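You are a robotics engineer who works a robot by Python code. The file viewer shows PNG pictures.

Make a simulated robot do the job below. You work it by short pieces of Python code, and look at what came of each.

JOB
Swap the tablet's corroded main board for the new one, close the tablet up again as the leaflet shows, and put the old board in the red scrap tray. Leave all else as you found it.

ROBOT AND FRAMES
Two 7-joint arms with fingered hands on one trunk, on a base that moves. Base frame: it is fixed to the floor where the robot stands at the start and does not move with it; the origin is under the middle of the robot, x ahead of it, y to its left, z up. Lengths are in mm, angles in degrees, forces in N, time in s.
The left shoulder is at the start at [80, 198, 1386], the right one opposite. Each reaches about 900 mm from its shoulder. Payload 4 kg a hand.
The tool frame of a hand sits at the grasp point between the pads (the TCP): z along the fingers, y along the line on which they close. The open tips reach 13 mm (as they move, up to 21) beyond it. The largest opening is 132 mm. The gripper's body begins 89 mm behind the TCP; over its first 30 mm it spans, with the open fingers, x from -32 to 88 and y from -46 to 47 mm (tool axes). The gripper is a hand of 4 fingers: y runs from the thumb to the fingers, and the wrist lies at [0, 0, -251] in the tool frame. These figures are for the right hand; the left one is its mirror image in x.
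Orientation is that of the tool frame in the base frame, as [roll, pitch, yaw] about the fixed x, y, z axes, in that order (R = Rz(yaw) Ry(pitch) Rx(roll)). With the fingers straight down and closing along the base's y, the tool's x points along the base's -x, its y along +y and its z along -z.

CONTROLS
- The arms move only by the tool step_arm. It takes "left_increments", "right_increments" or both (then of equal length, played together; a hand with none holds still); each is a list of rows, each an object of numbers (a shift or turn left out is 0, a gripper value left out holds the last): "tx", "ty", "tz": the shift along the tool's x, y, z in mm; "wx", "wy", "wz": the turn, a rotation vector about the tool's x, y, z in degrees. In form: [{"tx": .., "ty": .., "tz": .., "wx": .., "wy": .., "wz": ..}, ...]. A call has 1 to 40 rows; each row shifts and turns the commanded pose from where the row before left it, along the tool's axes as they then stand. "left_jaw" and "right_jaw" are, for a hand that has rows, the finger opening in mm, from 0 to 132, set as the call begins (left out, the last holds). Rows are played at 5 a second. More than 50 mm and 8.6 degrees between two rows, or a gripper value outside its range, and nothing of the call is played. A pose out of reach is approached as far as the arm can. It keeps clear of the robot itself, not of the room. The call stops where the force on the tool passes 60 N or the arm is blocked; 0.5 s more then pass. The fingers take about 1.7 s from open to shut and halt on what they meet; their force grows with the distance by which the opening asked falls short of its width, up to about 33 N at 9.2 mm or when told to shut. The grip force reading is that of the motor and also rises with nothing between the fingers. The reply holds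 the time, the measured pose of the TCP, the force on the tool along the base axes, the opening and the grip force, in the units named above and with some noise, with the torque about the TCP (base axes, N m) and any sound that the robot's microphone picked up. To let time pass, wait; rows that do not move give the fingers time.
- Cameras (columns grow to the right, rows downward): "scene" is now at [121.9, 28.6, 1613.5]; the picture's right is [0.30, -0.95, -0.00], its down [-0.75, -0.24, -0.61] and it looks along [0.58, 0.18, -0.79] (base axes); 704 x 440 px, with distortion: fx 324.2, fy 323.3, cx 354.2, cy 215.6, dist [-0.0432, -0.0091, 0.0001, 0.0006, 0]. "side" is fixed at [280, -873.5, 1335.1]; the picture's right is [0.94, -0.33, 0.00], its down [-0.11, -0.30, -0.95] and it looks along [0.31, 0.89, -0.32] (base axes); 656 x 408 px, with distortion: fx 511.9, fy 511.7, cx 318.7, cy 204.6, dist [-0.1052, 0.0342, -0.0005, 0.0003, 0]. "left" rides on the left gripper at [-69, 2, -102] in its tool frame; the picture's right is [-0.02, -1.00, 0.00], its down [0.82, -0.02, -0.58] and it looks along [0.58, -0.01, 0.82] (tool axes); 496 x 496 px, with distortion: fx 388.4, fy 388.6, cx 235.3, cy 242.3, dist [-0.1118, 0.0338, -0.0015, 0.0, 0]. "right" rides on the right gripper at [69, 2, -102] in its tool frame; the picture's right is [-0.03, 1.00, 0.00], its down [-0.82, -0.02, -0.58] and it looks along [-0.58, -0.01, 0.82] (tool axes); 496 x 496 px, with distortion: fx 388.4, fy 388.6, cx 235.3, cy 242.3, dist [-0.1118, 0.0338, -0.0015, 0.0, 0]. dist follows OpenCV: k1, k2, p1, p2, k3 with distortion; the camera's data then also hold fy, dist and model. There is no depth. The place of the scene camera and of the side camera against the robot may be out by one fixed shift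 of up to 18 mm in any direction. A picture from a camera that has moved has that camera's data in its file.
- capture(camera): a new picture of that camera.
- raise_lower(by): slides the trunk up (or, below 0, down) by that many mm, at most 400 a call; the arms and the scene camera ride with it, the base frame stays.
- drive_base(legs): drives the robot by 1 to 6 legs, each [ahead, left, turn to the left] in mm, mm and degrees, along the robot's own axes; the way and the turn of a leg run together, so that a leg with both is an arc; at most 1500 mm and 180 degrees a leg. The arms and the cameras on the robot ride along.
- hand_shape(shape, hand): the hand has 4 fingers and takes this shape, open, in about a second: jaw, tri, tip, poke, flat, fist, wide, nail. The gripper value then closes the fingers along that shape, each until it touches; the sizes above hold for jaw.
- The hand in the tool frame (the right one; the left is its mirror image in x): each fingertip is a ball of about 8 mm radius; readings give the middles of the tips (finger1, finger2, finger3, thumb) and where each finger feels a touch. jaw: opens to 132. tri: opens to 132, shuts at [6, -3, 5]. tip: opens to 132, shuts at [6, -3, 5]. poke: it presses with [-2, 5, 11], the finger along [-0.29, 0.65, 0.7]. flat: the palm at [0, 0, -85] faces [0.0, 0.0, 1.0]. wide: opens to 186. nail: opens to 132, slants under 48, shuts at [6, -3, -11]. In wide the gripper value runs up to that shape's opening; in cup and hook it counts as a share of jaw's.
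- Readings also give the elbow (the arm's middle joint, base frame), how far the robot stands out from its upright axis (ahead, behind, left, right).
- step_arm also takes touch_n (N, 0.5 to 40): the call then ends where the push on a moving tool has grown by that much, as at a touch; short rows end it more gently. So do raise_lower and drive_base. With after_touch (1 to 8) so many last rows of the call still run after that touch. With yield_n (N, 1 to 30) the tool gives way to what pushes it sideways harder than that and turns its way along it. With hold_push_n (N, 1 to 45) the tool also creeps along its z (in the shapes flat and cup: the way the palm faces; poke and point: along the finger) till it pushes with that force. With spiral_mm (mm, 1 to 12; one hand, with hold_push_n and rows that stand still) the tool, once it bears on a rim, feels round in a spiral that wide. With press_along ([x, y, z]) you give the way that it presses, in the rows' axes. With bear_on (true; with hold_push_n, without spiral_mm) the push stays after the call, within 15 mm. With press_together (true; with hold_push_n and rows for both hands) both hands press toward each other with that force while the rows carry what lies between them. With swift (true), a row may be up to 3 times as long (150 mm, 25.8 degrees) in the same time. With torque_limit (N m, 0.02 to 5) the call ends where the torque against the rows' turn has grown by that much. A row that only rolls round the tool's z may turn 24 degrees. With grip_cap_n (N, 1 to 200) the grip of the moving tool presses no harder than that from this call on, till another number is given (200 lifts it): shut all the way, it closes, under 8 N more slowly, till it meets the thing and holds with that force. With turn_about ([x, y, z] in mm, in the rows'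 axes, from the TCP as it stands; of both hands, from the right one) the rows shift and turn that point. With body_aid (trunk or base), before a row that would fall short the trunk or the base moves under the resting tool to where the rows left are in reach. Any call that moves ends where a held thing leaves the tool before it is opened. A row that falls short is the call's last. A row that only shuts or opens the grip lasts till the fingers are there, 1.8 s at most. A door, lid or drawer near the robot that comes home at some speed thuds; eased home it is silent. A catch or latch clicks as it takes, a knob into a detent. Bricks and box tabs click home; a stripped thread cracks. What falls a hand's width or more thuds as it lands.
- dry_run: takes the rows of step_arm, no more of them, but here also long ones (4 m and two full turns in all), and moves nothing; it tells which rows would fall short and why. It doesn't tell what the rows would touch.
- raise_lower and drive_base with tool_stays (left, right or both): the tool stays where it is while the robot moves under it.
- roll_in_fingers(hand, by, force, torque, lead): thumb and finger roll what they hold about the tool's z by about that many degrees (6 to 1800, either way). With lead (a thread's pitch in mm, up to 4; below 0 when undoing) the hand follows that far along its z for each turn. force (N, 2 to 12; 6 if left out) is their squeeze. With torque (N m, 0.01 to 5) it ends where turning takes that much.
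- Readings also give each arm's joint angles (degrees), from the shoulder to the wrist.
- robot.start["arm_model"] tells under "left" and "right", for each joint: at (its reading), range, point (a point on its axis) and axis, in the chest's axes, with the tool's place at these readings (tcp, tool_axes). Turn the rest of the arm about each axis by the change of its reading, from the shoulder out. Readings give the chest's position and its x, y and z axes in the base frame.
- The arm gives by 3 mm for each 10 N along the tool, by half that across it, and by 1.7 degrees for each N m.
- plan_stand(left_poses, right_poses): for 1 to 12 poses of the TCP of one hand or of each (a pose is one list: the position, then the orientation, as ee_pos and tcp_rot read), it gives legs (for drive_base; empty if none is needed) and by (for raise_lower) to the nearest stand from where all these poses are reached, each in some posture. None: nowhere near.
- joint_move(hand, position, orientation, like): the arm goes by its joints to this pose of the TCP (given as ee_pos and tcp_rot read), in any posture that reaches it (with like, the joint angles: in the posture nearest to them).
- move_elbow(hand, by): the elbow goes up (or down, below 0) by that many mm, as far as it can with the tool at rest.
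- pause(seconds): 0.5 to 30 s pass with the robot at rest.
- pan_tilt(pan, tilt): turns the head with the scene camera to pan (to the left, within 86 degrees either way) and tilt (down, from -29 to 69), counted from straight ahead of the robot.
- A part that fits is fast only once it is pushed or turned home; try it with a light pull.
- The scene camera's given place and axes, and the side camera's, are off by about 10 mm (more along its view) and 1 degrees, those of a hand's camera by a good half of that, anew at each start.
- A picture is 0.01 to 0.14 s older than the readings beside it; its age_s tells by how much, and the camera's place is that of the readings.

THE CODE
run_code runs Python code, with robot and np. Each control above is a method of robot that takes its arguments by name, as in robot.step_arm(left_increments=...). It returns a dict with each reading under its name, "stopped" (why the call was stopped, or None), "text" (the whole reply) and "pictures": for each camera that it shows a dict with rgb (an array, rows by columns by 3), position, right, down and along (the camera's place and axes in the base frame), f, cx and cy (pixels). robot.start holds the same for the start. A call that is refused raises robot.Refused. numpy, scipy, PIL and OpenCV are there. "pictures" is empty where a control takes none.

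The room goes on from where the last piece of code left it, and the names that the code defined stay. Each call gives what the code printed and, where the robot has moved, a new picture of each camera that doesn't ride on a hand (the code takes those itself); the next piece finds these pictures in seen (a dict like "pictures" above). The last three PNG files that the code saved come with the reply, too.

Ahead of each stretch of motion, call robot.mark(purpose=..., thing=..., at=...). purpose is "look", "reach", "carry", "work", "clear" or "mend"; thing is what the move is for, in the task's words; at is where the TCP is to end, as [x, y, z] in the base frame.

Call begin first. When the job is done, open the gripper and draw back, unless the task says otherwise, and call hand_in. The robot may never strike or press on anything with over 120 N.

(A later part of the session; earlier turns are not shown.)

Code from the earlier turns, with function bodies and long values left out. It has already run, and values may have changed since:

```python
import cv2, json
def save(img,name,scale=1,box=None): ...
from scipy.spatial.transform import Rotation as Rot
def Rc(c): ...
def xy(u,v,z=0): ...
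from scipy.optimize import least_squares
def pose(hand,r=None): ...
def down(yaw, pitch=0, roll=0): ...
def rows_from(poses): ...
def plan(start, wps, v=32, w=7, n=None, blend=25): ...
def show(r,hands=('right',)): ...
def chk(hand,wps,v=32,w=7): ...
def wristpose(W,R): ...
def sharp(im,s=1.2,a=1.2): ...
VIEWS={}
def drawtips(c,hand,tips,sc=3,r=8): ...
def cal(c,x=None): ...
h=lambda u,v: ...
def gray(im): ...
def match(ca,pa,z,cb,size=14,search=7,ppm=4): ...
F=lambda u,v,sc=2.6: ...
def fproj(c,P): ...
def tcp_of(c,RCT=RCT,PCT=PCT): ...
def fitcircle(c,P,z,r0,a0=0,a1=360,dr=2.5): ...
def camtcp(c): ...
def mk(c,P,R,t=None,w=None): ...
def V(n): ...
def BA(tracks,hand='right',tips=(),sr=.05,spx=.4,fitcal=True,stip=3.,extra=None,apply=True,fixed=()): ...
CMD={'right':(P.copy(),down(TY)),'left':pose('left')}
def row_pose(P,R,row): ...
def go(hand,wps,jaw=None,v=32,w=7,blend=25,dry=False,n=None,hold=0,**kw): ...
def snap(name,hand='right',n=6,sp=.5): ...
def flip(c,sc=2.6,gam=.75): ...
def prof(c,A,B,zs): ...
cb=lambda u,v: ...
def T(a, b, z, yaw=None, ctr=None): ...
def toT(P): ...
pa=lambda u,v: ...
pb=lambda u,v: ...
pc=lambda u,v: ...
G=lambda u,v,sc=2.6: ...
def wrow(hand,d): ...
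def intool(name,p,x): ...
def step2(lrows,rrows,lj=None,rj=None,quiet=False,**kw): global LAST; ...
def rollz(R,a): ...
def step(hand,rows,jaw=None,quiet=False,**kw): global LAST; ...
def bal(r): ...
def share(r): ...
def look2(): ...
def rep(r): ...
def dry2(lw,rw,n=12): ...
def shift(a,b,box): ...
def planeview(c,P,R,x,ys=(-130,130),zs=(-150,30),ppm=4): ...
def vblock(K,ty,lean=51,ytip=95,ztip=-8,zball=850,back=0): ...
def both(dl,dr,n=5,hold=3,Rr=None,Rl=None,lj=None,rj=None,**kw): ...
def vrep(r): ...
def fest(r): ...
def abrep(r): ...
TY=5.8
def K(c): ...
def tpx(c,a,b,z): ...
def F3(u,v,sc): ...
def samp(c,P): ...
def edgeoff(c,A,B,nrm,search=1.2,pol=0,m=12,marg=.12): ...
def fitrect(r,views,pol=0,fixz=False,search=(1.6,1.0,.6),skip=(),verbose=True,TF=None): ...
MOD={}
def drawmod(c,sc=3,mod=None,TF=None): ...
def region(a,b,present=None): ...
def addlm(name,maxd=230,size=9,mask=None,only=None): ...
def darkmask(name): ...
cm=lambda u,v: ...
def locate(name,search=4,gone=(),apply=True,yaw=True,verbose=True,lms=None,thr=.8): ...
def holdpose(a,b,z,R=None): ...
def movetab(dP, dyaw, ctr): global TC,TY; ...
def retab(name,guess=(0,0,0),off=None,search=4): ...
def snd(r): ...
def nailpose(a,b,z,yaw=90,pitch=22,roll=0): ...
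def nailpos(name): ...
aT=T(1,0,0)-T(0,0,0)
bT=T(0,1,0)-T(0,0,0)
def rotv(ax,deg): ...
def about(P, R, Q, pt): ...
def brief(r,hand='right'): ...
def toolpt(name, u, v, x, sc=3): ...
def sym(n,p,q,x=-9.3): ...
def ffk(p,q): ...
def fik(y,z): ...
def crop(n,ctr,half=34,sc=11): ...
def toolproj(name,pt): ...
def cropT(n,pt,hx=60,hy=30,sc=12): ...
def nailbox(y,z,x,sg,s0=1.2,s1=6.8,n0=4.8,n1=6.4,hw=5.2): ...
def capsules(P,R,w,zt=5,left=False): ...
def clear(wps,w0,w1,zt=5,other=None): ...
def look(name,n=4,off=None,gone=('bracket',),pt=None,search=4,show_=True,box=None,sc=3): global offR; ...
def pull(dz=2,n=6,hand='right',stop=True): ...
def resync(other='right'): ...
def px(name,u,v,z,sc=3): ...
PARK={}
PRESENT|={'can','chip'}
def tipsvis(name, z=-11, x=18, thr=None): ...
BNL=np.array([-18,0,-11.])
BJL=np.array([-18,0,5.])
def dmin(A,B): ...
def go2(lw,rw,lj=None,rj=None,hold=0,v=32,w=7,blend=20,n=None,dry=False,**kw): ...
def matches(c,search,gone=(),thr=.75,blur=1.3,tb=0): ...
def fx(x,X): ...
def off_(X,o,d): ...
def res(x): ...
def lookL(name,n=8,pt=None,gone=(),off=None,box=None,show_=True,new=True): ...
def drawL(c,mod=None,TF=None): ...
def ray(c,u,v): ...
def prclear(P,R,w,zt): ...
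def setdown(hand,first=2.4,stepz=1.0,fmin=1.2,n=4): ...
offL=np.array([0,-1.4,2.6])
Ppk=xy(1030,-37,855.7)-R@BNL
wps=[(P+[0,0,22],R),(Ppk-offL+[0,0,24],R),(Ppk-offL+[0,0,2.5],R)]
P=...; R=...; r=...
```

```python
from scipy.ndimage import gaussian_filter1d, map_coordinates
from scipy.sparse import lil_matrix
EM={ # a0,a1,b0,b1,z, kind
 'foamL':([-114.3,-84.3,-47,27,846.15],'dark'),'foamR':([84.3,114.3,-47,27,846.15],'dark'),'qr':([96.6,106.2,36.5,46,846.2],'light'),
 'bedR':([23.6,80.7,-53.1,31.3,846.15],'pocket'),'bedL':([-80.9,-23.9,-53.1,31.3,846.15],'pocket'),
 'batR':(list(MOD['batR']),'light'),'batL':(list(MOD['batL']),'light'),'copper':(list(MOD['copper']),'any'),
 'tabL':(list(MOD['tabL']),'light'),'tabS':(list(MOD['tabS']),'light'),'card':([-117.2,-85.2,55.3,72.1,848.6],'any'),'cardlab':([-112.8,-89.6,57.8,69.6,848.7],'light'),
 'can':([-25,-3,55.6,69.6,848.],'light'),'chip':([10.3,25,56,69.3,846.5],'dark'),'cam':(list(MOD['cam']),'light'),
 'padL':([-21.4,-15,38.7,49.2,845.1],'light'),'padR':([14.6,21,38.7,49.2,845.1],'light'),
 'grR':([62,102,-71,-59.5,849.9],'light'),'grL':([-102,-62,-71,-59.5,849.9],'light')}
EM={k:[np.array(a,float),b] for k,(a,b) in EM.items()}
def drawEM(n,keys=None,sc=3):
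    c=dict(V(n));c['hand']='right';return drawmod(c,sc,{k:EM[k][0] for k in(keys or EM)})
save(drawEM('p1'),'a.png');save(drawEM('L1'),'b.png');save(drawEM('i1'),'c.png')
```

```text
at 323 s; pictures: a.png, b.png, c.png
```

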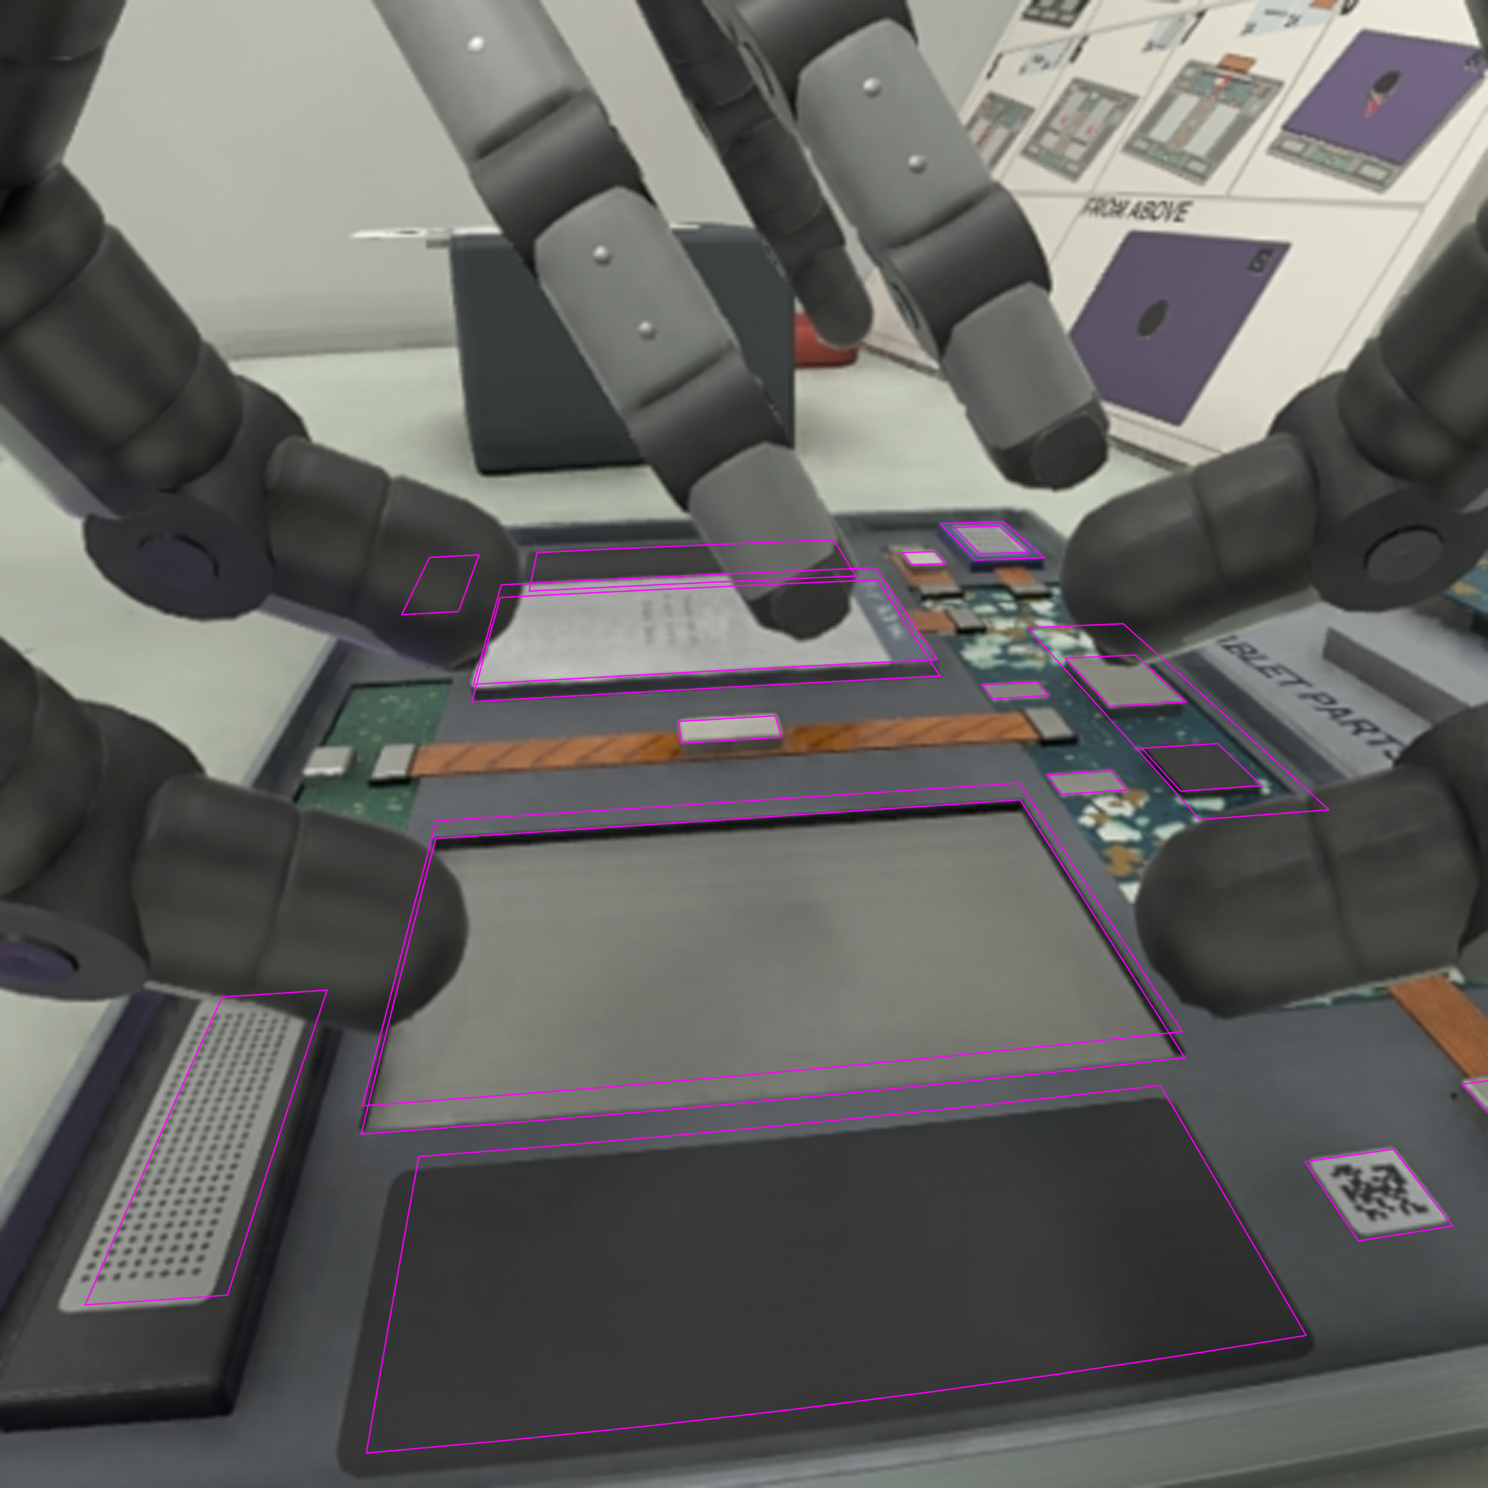

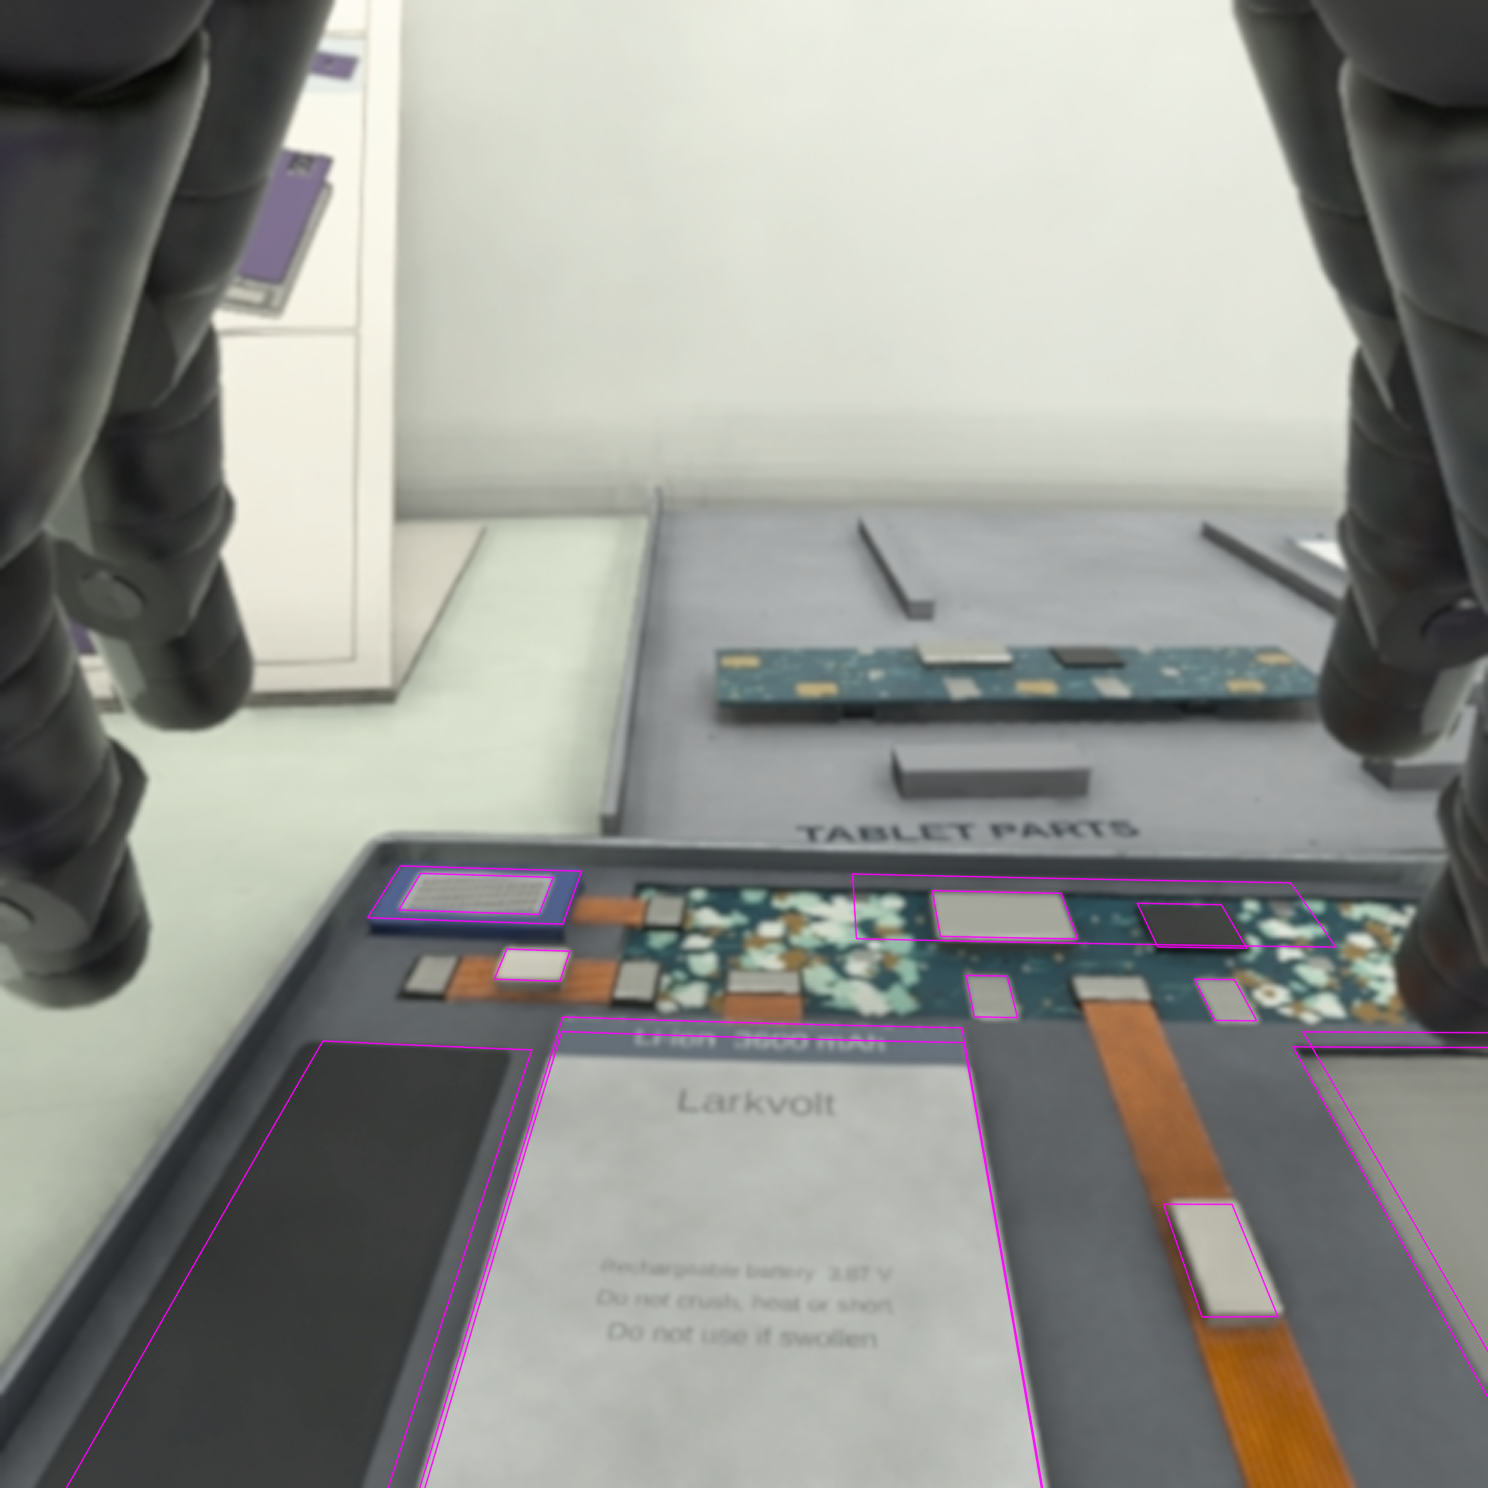

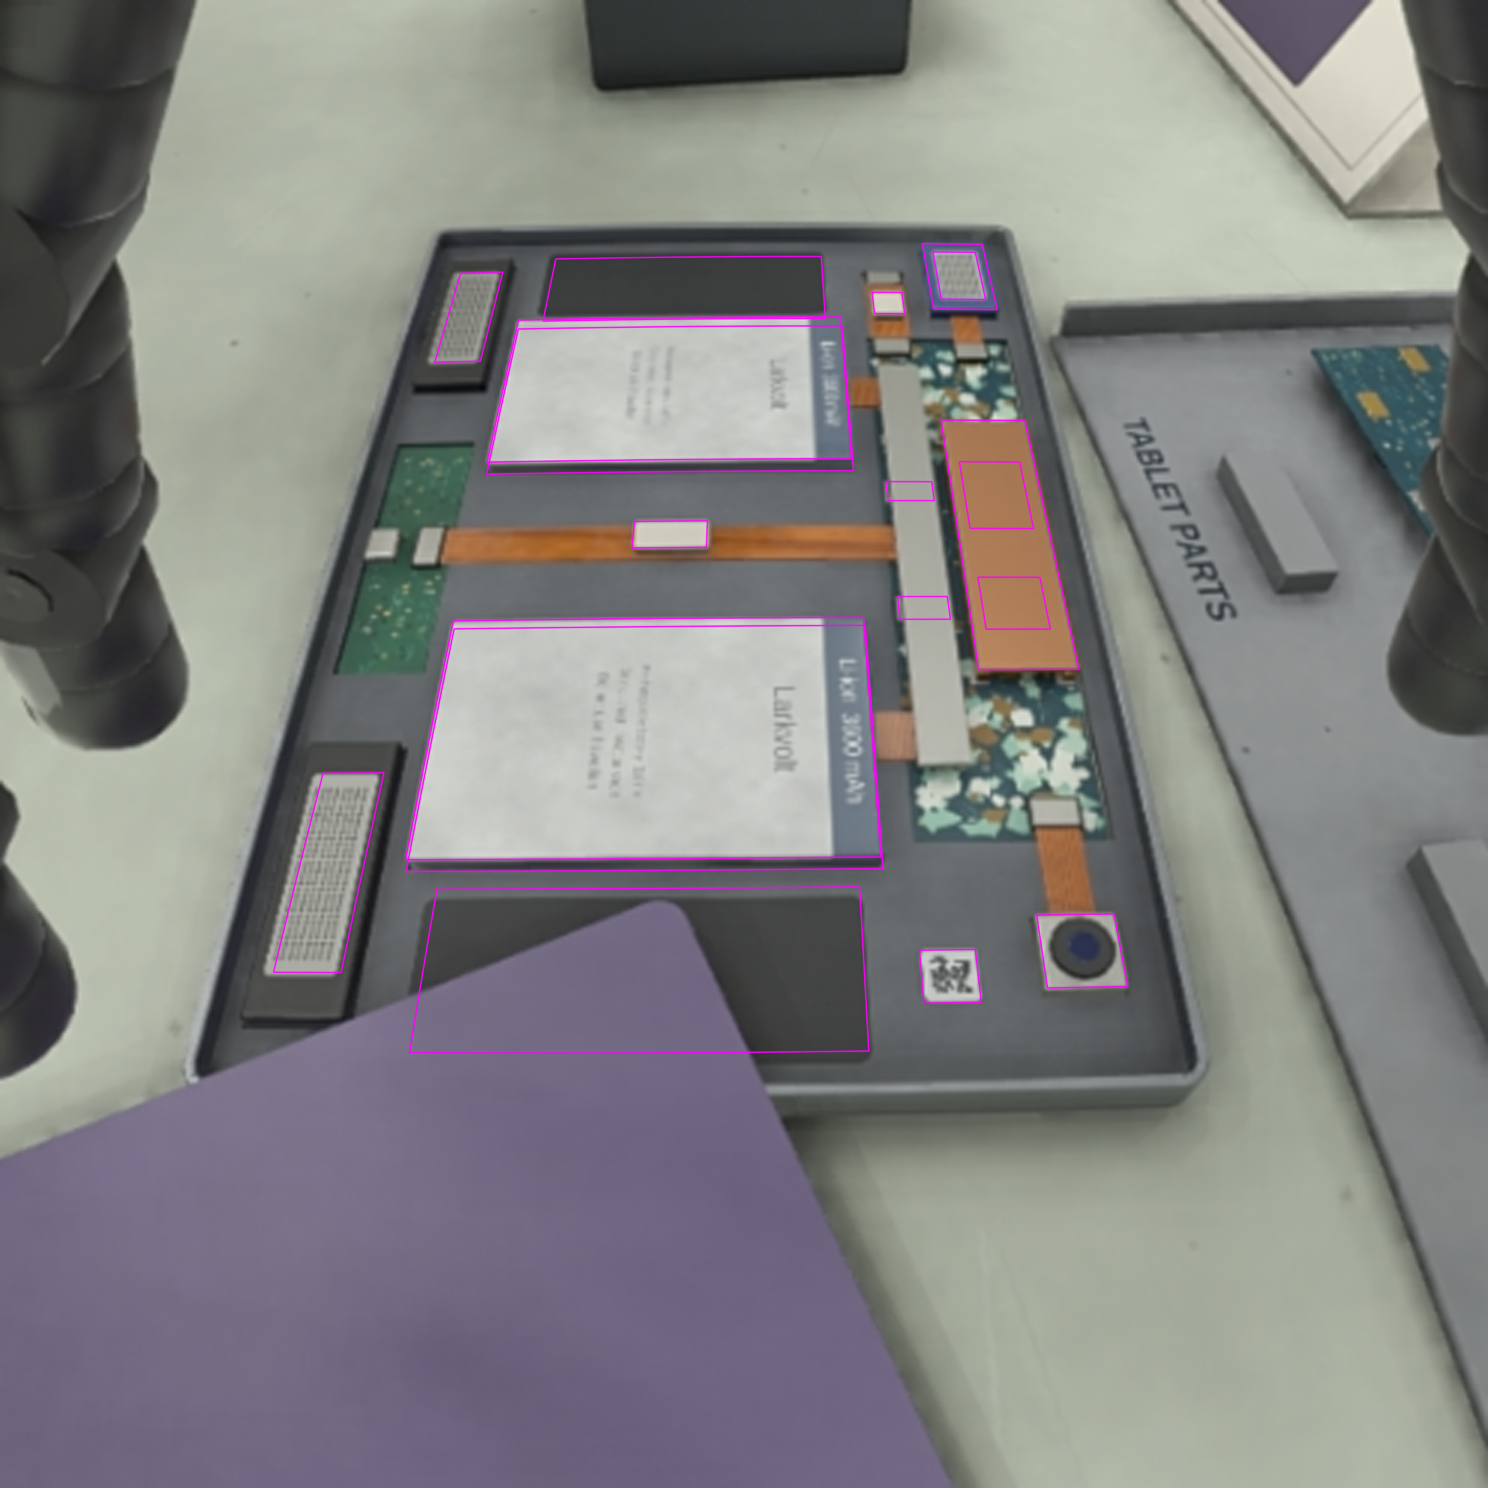

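```python
EM['foamR'][0][:4]=[86.2,116.2,-48.8,27.4];EM['foamL'][0][:4]=[-116.3,-86.4,-48.8,27.4]
EM['grR'][0][:4]=[62,102.3,-72.4,-60.8];EM['grL'][0][:4]=[-102,-62,-72.4,-60.8]
def Tm(Q):  # tablet (a,b,z) rows -> base
    Q=np.atleast_2d(Q);o=T(0,0,0);return o+Q[:,:1]*(T(1,0,0)-o)+Q[:,1:2]*(T(0,1,0)-o)+Q[:,2:3]*[0,0,1.]
def fingermask(v):
    m=np.zeros((496,496),np.uint8);c=mk(v,np.zeros(3),np.eye(3))
    for x,y,z in v['tips']:
        pts,_=fik(abs(y),z)
        for A,B in zip(pts[:-1],pts[1:]):
            for t in np.linspace(0,1,9):
                q=A+(B-A)*t;X=np.array([x,np.sign(y)*q[0],q[1]]);d=(X-c['position'])@c['along']
                if d<12:continue
                qq=(X-c['position'])@Rc(c)
                if (qq[0]**2+qq[1]**2)/d**2>2:continue
                p=fproj(c,X)[0];rad=12.5 if B is not pts[-1] and np.linalg.norm(q-pts[-1])>12 else 10
                cv2.circle(m,(int(p[0]),int(p[1])),int(rad*388/d)+3,1,-1)
    return m
WALLS=[[-122,122,78.8,81,850.4],[-122,122,-81,-78.8,850.4],[-122.5,-120,-80,80,850.4],[120,122.5,-80,80,850.4],[54,110,-75.5,-57,849.7],[-110,-54,-75.5,-57,849.7]]
def hidden(o,Q,boxes):
    d=Q-o;h=np.zeros(len(Q),bool)
    for a0,a1,b0,b1,z in boxes:
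        lo=(np.array([a0-.5,b0-.5,830])-o)/d;hi=(np.array([a1+.5,b1+.5,z+.2])-o)/d
        t0=np.minimum(lo,hi).max(1);t1=np.maximum(lo,hi).min(1);h|=(t0<t1)&(t0<1)&(Q[:,2]<z-.3)
    return h
def edgepts(r,k,sp=3.):
    a0,a1,b0,b1,z=r;L=(b1-b0) if k<2 else (a1-a0);mg=min(2.5,L*.22);t=np.linspace(mg,L-mg,int(np.clip(L/sp,3,14)))
    if k<2:return np.c_[np.full(len(t),r[k]),b0+t,np.full(len(t),z)]
    return np.c_[a0+t,np.full(len(t),r[k]),np.full(len(t),z)]
NRM=np.array([[-1,0,0],[1,0,0],[0,-1,0],[0,1,0.]])
def findedges(v,c,keys,S=3,model=None,TF=None,boxes=None,extra=None):
    model=model or EM;TF=TF or Tm
    if 'fm' not in v:v['fm']=fingermask(v);v['fl']=cv2.GaussianBlur(v['rgb'].astype(np.float32),(0,0),.5)
    out=[];o=toT(c['position'])
    for n in keys:
        r,kind=model[n]
        for k in range(4):
            Q=edgepts(r,k);X=TF(Q);ok=(X-c['position'])@c['along']>30
            if boxes is not None:ok&=~hidden(o,Q,[b for nm,b in boxes if nm!=n])
            if not ok.any():continue
            Q=Q[ok];X=X[ok];q=(X-c['position'])@Rc(c);ok=(q[:,0]**2+q[:,1]**2)/q[:,2]**2<1.3
            if not ok.any():continue
            Q=Q[ok];X=X[ok]
            p=fproj(c,X);tg=fproj(c,TF(Q+([0,.5,0] if k<2 else [.5,0,0])))-p;nr=np.c_[-tg[:,1],tg[:,0]];nr/=np.linalg.norm(nr,axis=1)[:,None]
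            nr*=np.sign(((fproj(c,TF(Q+NRM[k]*.5))-p)*nr).sum(1))[:,None]
            kd=kind
            if kind=='pocket':kd='dark' if (c['position']-X[0])@(TF(Q[:1]+NRM[k])[0]-X[0])<0 else 'light'
            s=np.arange(-S-1,S+1.01,.25);got=[]
            for i in range(len(p)):
                if not(S+3<p[i,0]<492-S and S+3<p[i,1]<492-S) or v['fm'][int(p[i,1]),int(p[i,0])]:continue
                if extra is not None and extra[int(p[i,1]),int(p[i,0])]:continue
                pp=p[i]+s[:,None]*nr[i];tt=np.array([nr[i,1],-nr[i,0]])
                I=sum(np.stack([map_coordinates(v['fl'][:,:,ch],(pp+tt*e)[:,::-1].T,order=1) for ch in range(3)],1) for e in(-1,0,1))/3
                g=gaussian_filter1d(I,2,axis=0,order=1)*4
                e=np.linalg.norm(g,axis=1)/1.73 if kd=='any' else g.mean(1)*(-1 if kd=='light' else 1)
                j=4+(e[4:-4]*np.exp(-(s[4:-4]/(S*1.6))**2)).argmax()
                while 4<j<len(e)-5 and e[j+1]>e[j]:j+=1
                while 4<j<len(e)-5 and e[j-1]>e[j]:j-=1
                if 4<j<len(e)-5 and e[j]>3:got.append((i,s[j]+.25*(e[j-1]-e[j+1])/2/(e[j-1]-2*e[j]+e[j+1]-1e-9)))
            if len(got)<2:continue
            for i,d in got:out.append((n,k,Q[i].copy(),p[i]+nr[i]*d,nr[i],1/np.sqrt(max(1,len(got)/4))))
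    return out
FRAME=['foamL','foamR','qr','grR','grL']
ALLP=['batR','batL','copper','tabL','tabS','card','cardlab','cam'];BRD=['can','chip','padL','padR']
noCu=[k for k in ALLP if k!='copper']+['can','chip']
VK={'i1':FRAME+ALLP,'i2':FRAME+ALLP,'j7':FRAME+ALLP,'k1':FRAME+ALLP,'m1':FRAME+noCu,'n1':FRAME+noCu+BRD[2:],'n3':FRAME+noCu+BRD[2:]}
st2=[k for k in noCu if k!='batR']+BRD[2:]+['bedR']
for n in('p1','L1','L2','L3','L4'):VK[n]=FRAME+st2
for n in('L7',):VK[n]=FRAME+[k for k in st2 if k!='batL']+['bedL']
def boxesfor(keys):return [(k,EM[k][0]) for k in keys if k in('batR','batL','copper','card','can','cam','tabL','tabS')]+[('w',w) for w in WALLS]
def edgeBA(names,S,free=True):
    OB={n:findedges(VIEWS[n],V(n),VK[n],S,boxes=boxesfor(VK[n])) for n in names};keys=list(EM)
    arr={n:(np.array([keys.index(o[0]) for o in ob]),np.array([o[1] for o in ob]),np.array([o[2] for o in ob]),np.array([o[3] for o in ob]),np.array([o[4] for o in ob]),np.array([o[5] for o in ob])) for n,ob in OB.items()}
    nk=len(keys);zs=np.array([.02 if k in('foamL','foamR','bedL','bedR') else 1. for k in keys])
    def f(x,parts=False):
        dm=x[:nk*5].reshape(nk,5);o=[]
        for i,n in enumerate(names):
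            ki,k,Q,p,nr,w=arr[n];xv=x[nk*5+6*i:nk*5+6*i+6];v=VIEWS[n]
            c=mk(v,v['P']+xv[:3],Rot.from_rotvec(np.radians(xv[3:])).as_matrix()@v['R'])
            Q2=Q.copy();Q2[:,2]+=dm[ki,4];Q2[np.arange(len(k)),k//2]+=dm[ki,k]
            o.append(((fproj(c,Tm(Q2))-p)*nr).sum(1)*w)
        if parts:return o
        xv=x[nk*5:].reshape(-1,6);rot=np.array([np.degrees((Rot.from_rotvec(np.radians(xv[i,3:]))*Rot.from_matrix(VIEWS[n]['R']@camtcp(VIEWS[n])[1].T)).as_rotvec()) for i,n in enumerate(names)])
        return np.r_[np.concatenate(o),(dm[:,:4]*.15).ravel(),dm[:,4]*.2/zs,(xv[:,:3]*.3).ravel(),(rot*[2,2,.5]).ravel()]
    r=least_squares(f,np.zeros(nk*5+6*len(names)),loss='cauchy',f_scale=.35,max_nfev=15);x=r.x
    for i,k in enumerate(keys):EM[k][0]=EM[k][0]+x[5*i:5*i+5]
    es=f(x,True)
    for i,n in enumerate(names):
        xv=x[nk*5+6*i:nk*5+6*i+6];v=VIEWS[n];v['P']=v['P']+xv[:3];v['R']=Rot.from_rotvec(np.radians(xv[3:])).as_matrix()@v['R']
    return {n:(len(e),round(float(np.median(abs(e))),2)) for n,e in zip(names,es)}
import copy,time
BAK={n:(VIEWS[n]['P'].copy(),VIEWS[n]['R'].copy()) for n in VK};EM0=copy.deepcopy(EM)
t0=time.time()
for S in(3,2,1.5):print(edgeBA(list(VK),S),time.time()-t0)
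for k in EM:print(k,np.round(EM[k][0],2),'size',np.round(np.diff(EM[k][0][:4])[::2],2),'mid',np.round([EM[k][0][:2].mean(),EM[k][0][2:4].mean()],2))
for n in VK:print(n,np.round(VIEWS[n]['P']-BAK[n][0],2),np.round(np.degrees(Rot.from_matrix(VIEWS[n]['R']@camtcp(VIEWS[n])[1].T).as_rotvec()),2))
```

```text
{'i1': (401, 0.08), 'i2': (89, 0.08), 'j7': (167, 0.11), 'k1': (49, 0.08), 'm1': (162, 0.15), 'n1': (107, 0.12), 'n3': (99, 0.13), 'p1': (277, 0.09), 'L1': (210, 0.17), 'L2': (141, 0.12), 'L3': (93, 0.16), 'L4': (133, 0.2), 'L7': (63, 0.08)} 12.016067028045654
{'i1': (387, 0.07), 'i2': (93, 0.1), 'j7': (166, 0.12), 'k1': (49, 0.08), 'm1': (164, 0.12), 'n1': (109, 0.11), 'n3': (102, 0.12), 'p1': (288, 0.08), 'L1': (220, 0.12), 'L2': (161, 0.09), 'L3': (103, 0.11), 'L4': (133, 0.15), 'L7': (70, 0.05)} 22.71520233154297
{'i1': (361, 0.09), 'i2': (93, 0.11), 'j7': (168, 0.12), 'k1': (50, 0.08), 'm1': (167, 0.13), 'n1': (108, 0.1), 'n3': (101, 0.14), 'p1': (258, 0.1), 'L1': (218, 0.11), 'L2': (165, 0.09), 'L3': (105, 0.11), 'L4': (130, 0.14), 'L7': (70, 0.05)} 32.641409397125244
foamL [-117.2   -86.7   -48.99   27.58  845.8 ] size [30.51 76.58] mid [-101.95  -10.7 ]
foamR [ 86.24 116.47 -49.49  26.93 846.58] size [30.23 76.42] mid [101.35 -11.28]
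qr [ 96.69 106.02  36.27  45.56 846.47] size [9.32 9.29] mid [101.36  40.91]
bedR [ 23.38  80.14 -53.81  31.45 846.14] size [56.75 85.26] mid [ 51.76 -11.18]
bedL [-81.16 -23.9  -53.1   31.47 846.15] size [57.26 84.57] mid [-52.53 -10.81]
batR [ 24.21  79.94 -52.97  30.53 849.6 ] size [55.73 83.5 ] mid [ 52.08 -11.22]
batL [-80.39 -24.47 -52.99  30.81 849.26] size [55.93 83.8 ] mid [-52.43 -11.09]
copper [-37.75  38.44  51.94  72.41 849.93] size [76.19 20.47] mid [ 0.35 62.17]
tabL [ -4.26   3.67 -17.51  -1.54 849.47] size [ 7.93 15.97] mid [-0.29 -9.52]
tabS [-92.36 -82.34  39.58  47.65 849.09] size [10.02  8.07] mid [-87.35  43.61]
card [-117.54  -85.42   55.29   72.44  848.19] size [32.12 17.14] mid [-101.48   63.86]
cardlab [-112.93  -89.23   57.49   70.2   848.89] size [23.71 12.72] mid [-101.08   63.85]
can [-25.37  -3.3   55.43  69.69 847.72] size [22.07 14.26] mid [-14.33  62.56]
chip [  9.3   25.94  55.93  70.26 845.41] size [16.63 14.34] mid [17.62 63.09]
cam [ 91.39 105.26  56.07  69.96 848.48] size [13.87 13.89] mid [98.33 63.02]
padL [-21.82 -14.87  38.64  49.4  845.07] size [ 6.95 10.76] mid [-18.34  44.02]
padR [ 14.45  21.21  38.57  49.54 845.05] size [ 6.76 10.97] mid [17.83 44.06]
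grR [ 61.31 101.93 -73.86 -61.34 849.29] size [40.61 12.52] mid [ 81.62 -67.6 ]
grL [-102.35  -61.69  -73.08  -60.46  850.18] size [40.66 12.62] mid [-82.02 -66.77]
i1 [-0.49 -0.11  0.94] [-0.17  0.06 -1.46]
i2 [-0.34  0.01 -0.4 ] [ 0.23  0.04 -1.28]
j7 [ 0.21 -0.28  0.24] [-0.01  0.16 -0.2 ]
k1 [-0.13 -0.57  0.47] [ 0.04 -0.82 -0.16]
m1 [ 0.1  -0.79  0.56] [ 0.01 -0.05 -0.37]
n1 [-0.11  0.03  0.35] [-0.17  0.09 -0.04]
n3 [-0.07  0.03  0.2 ] [-0.41 -0.09 -0.14]
p1 [-0.28 -0.06  0.08] [ 0.06  0.04 -0.17]
L1 [ 0.32  0.09 -0.6 ] [ 0.08 -0.42 -0.04]
L2 [ 0.95  0.28 -0.79] [ 0.01 -0.32 -0.01]
L3 [ 1.38  0.4  -0.9 ] [-0.05 -0.44 -0.05]
L4 [ 1.1   0.21 -0.72] [-0.04 -0.31 -0.19]
L7 [ 2.05 -0.1  -1.36] [-0.09 -0.03 -0.21]
at 323 s; pictures: none, as the robot has not moved
```

```python
def profile(n,a0,a1,z,b0=68,b1=88):
    c=V(n);bs=np.arange(b0,b1,.05);A=np.linspace(a0,a1,25);X=Tm(np.array([[a,b,z] for b in bs for a in A]));p=fproj(c,X).astype(np.float32)
    I=cv2.remap(c['rgb'].astype(np.float32),p[:,0].reshape(len(bs),-1),p[:,1].reshape(len(bs),-1),cv2.INTER_CUBIC).mean((1,2));return bs,I
im=np.full((900,1400,3),255,np.uint8)
for j,(n,a0,a1) in enumerate((('k1',-20,20),('m1',-20,10),('j7',-20,10),('n1',40,70),('L1',-110,-90),('i1',20,60))):
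    bs,I=profile(n,a0,a1,850.4);y0=150*j+145
    cv2.polylines(im,[np.c_[(bs-68)*70,y0-I*.7].astype(np.int32)],False,(200,0,0),2);o=toT(V(n)['position']);cv2.putText(im,'%s cam b %.0f z %.0f slope %.2f'%(n,o[1],o[2],(79-o[1])/(o[2]-850.4)),(5,y0-125),0,.6,(0,0,0),1)
for b in range(68,88):cv2.line(im,((b-68)*70,0),((b-68)*70,899),(200,200,200),1);cv2.putText(im,str(b),((b-68)*70+2,895),0,.5,(0,0,255),1)
save(im,'a.png')
```

```text
at 323 s; pictures: a.png
```

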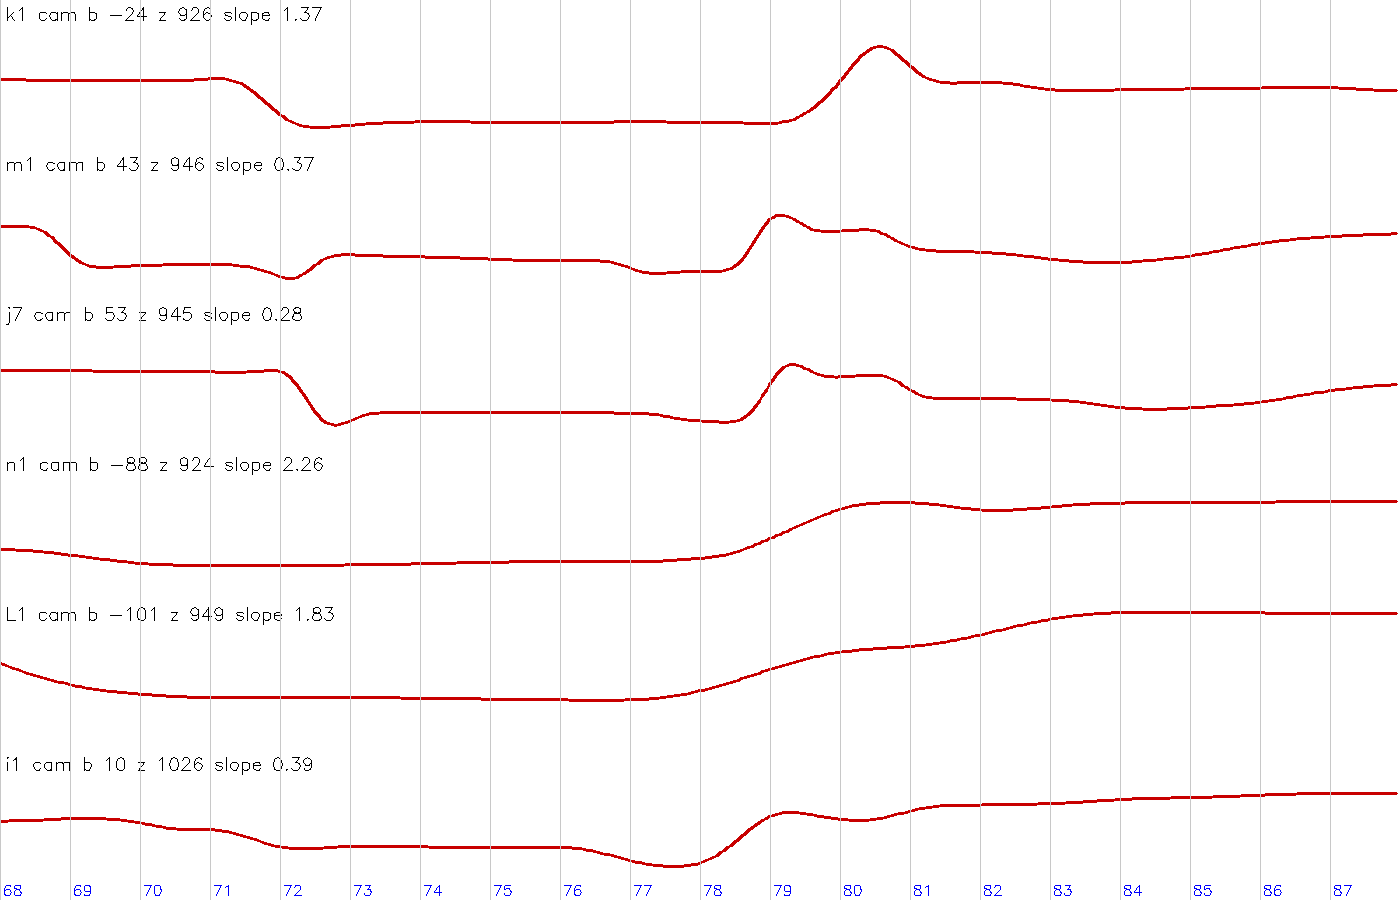

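```python
def nailpts(y,z,x,sg):
    th=np.radians(90-fik(y,z)[1][2]-20);c,s=np.cos(th),np.sin(th)
    I,Dn,X=np.meshgrid(np.linspace(-3,5.2,42),[6.0,7.5],np.linspace(-5.2,5.2,14),indexing='ij')
    inn=I*c-Dn*s;dn=I*s+Dn*c
    return np.stack([x+X,sg*(y-inn),z+dn],-1)
def study(shape_z,pitch,roll,half=8.5):
    R=rotv(aT,roll)@down(TY+90,-pitch)   # left hand, camera on the left
    Rt=np.array([aT,bT,[0,0,1]])@R;out=[]
    sgf=1 if Rt[1,1]>0 else -1
    for op in(0,1.2):
        y=half+3
        for it in range(6):
            F=nailpts(y,shape_z,-18,sgf)@Rt.T;N=nailpts(y,shape_z,-18,-sgf)@Rt.T
            y+=(2*(half+op)-(F[...,1].min()-N[...,1].max()))/2
        db=72.35+op-F[...,1].min();Bf=Rt@[-18,sgf*y,shape_z]+[0,db,0];Bn=Rt@[-18,-sgf*y,shape_z]+[0,db,0];F=F+[0,db,0];N=N+[0,db,0]
        w_=F[F[...,1]>78.8];zw=850.5-w_[:,2].min() if len(w_) else 0
        zbw=850.5+np.sqrt(max(0,7.3**2-max(0,78.8-Bf[1])**2))-Bf[2];zbc=848.7+np.sqrt(max(0,7.3**2-max(0,Bf[1]-72.35)**2))-Bf[2]
        zf=846.15-F[...,2].min();zn=846.15-N[...,2].min();znb=848.7+np.sqrt(max(0,7.3**2-max(0,55.35-Bn[1])**2))-Bn[2]
        z=max(zw,zbw,zbc,zf);lead=F[-1,0,:,2].min()
        out.append('w %.1f lead %.1f low %.1f lim %s nearfloor %.1f nearpad %.1f'%(2*y-16,z+lead,z+F[...,2].min(),['nail-wall','ball-wall','ball-card','floor'][int(np.argmax([zw,zbw,zbc,zf]))],zn-z,znb-z))
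    print(shape_z,pitch,roll,' | '.join(out))
for p in(0,12,25):
    for ro in(0,5,10,15):study(5,p,ro)
```

```text
5 0 0 w 5.2 lead 849.0 low 847.6 lim nail-wall nearfloor -1.5 nearpad -1.0 | w 7.5 lead 849.6 low 848.2 lim nail-wall nearfloor -2.1 nearpad -2.0
5 0 5 w 5.2 lead 848.3 low 847.0 lim nail-wall nearfloor 0.7 nearpad 1.2 | w 7.6 lead 849.0 low 847.7 lim nail-wall nearfloor 0.2 nearpad 0.1
5 0 10 w 5.4 lead 848.1 low 846.8 lim ball-card nearfloor 2.5 nearpad 2.9 | w 7.8 lead 848.5 low 847.3 lim nail-wall nearfloor 2.5 nearpad 2.1
5 0 15 w 5.8 lead 848.1 low 846.9 lim ball-card nearfloor 4.1 nearpad 4.4 | w 8.2 lead 848.0 low 846.8 lim ball-card nearfloor 4.9 nearpad 4.2
5 12 0 w 5.2 lead 849.0 low 847.7 lim nail-wall nearfloor -1.6 nearpad -1.9 | w 7.5 lead 849.6 low 848.3 lim nail-wall nearfloor -2.1 nearpad -2.9
5 12 5 w 5.4 lead 848.6 low 847.3 lim nail-wall nearfloor 0.5 nearpad 0.0 | w 7.8 lead 849.1 low 847.9 lim nail-wall nearfloor 0.1 nearpad -1.0
5 12 10 w 5.8 lead 848.0 low 846.8 lim nail-wall nearfloor 2.6 nearpad 2.1 | w 8.2 lead 848.8 low 847.6 lim nail-wall nearfloor 2.3 nearpad 0.9
5 12 15 w 6.3 lead 847.4 low 846.3 lim nail-wall nearfloor 4.9 nearpad 4.3 | w 8.7 lead 848.4 low 847.3 lim nail-wall nearfloor 4.6 nearpad 2.8
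5 25 0 w 5.2 lead 849.1 low 847.9 lim nail-wall nearfloor -1.8 nearpad -2.6 | w 7.5 lead 849.7 low 848.4 lim nail-wall nearfloor -2.3 nearpad -3.6
5 25 5 w 5.6 lead 848.8 low 847.6 lim nail-wall nearfloor 0.2 nearpad -0.7 | w 7.9 lead 849.4 low 848.2 lim nail-wall nearfloor -0.2 nearpad -1.8
5 25 10 w 6.2 lead 848.3 low 847.2 lim nail-wall nearfloor 2.3 nearpad 1.2 | w 8.5 lead 849.1 low 848.0 lim nail-wall nearfloor 2.0 nearpad 0.0
5 25 15 w 6.9 lead 847.9 low 846.9 lim nail-wall nearfloor 4.4 nearpad 3.2 | w 9.3 lead 848.9 low 847.9 lim nail-wall nearfloor 4.1 nearpad 1.7
at 323 s; pictures: none, as the robot has not moved
```

```python
MOD['card']=np.array([-117.3,-85.3,55.35,72.35,848.7]);MOD['can']=np.array([-25.3,-3.3,55.5,69.6,847.8]);MOD['chip']=np.array([9.8,25.4,56,69.9,846.])
EM['card'][0]=MOD['card'].copy();EM['cardlab'][0]=np.array([-113.1,-89.5,57.6,70.1,848.7]);EM['foamL'][0]=np.array([-116.7,-86.3,-49.2,27.3,846.15]);EM['foamR'][0]=np.array([86.2,116.5,-49.4,27.1,846.3])
RLc=rotv(aT,5)@down(TY+90,-4)
study(5,4,5);study(5,4,7)
RLc=rotv(aT,6)@down(TY+90,-4)
PLc=T(-96,63.2,855.6)-RLc@BJL
P,R=CMD['left']
wps=[(P+[0,0,26],R),(PLc-offL+[0,0,26],RLc)]
print(prclear(PLc+[0,0,26],RLc,132,5),dmin(capsules(PLc,RLc,132,5,True),capsules(*pose('right'),6,-11)))
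robot.mark(purpose='reach',thing='card module',at=list(map(float,PLc)))
if go('left',wps+[(PLc,RLc),(PLc+[0,0,20],RLc),(xy(700,100,852)-RLc@BJL,RLc)],dry=True):
    r=go('left',wps,blend=15,quiet=True);brief(r,'left')
    r=robot.hand_shape(shape='jaw',hand='left');LAST=r
    snap('L12','left',10);VIEWS['L12']['P']+=offL;save(drawEM('L12',FRAME+['card','cardlab','can','chip','padL','padR','bedL','tabL']),'b.png')
```

```text
5 4 5 w 5.3 lead 848.4 low 847.1 lim nail-wall nearfloor 0.6 nearpad 0.7 | w 7.6 lead 849.1 low 847.8 lim nail-wall nearfloor 0.1 nearpad -0.4
5 4 7 w 5.4 lead 848.2 low 846.9 lim nail-wall nearfloor 1.5 nearpad 1.5 | w 7.7 lead 848.9 low 847.7 lim nail-wall nearfloor 1.0 nearpad 0.4
82.67232916483098 77.03727986523046
24 rows: every row is in reach
t 327.0 None w 10.0 gf 0.1 F [0.0, 0.0, 0.7] Fo None 
  touch None 
  tips [[-17.7, 13.1, -10.7], [18.1, 12.8, -10.2], [17.6, -12.8, -11.1], [-18.5, -13.2, -10.1]]
at 328 s; pictures: scene, side, b.png
```

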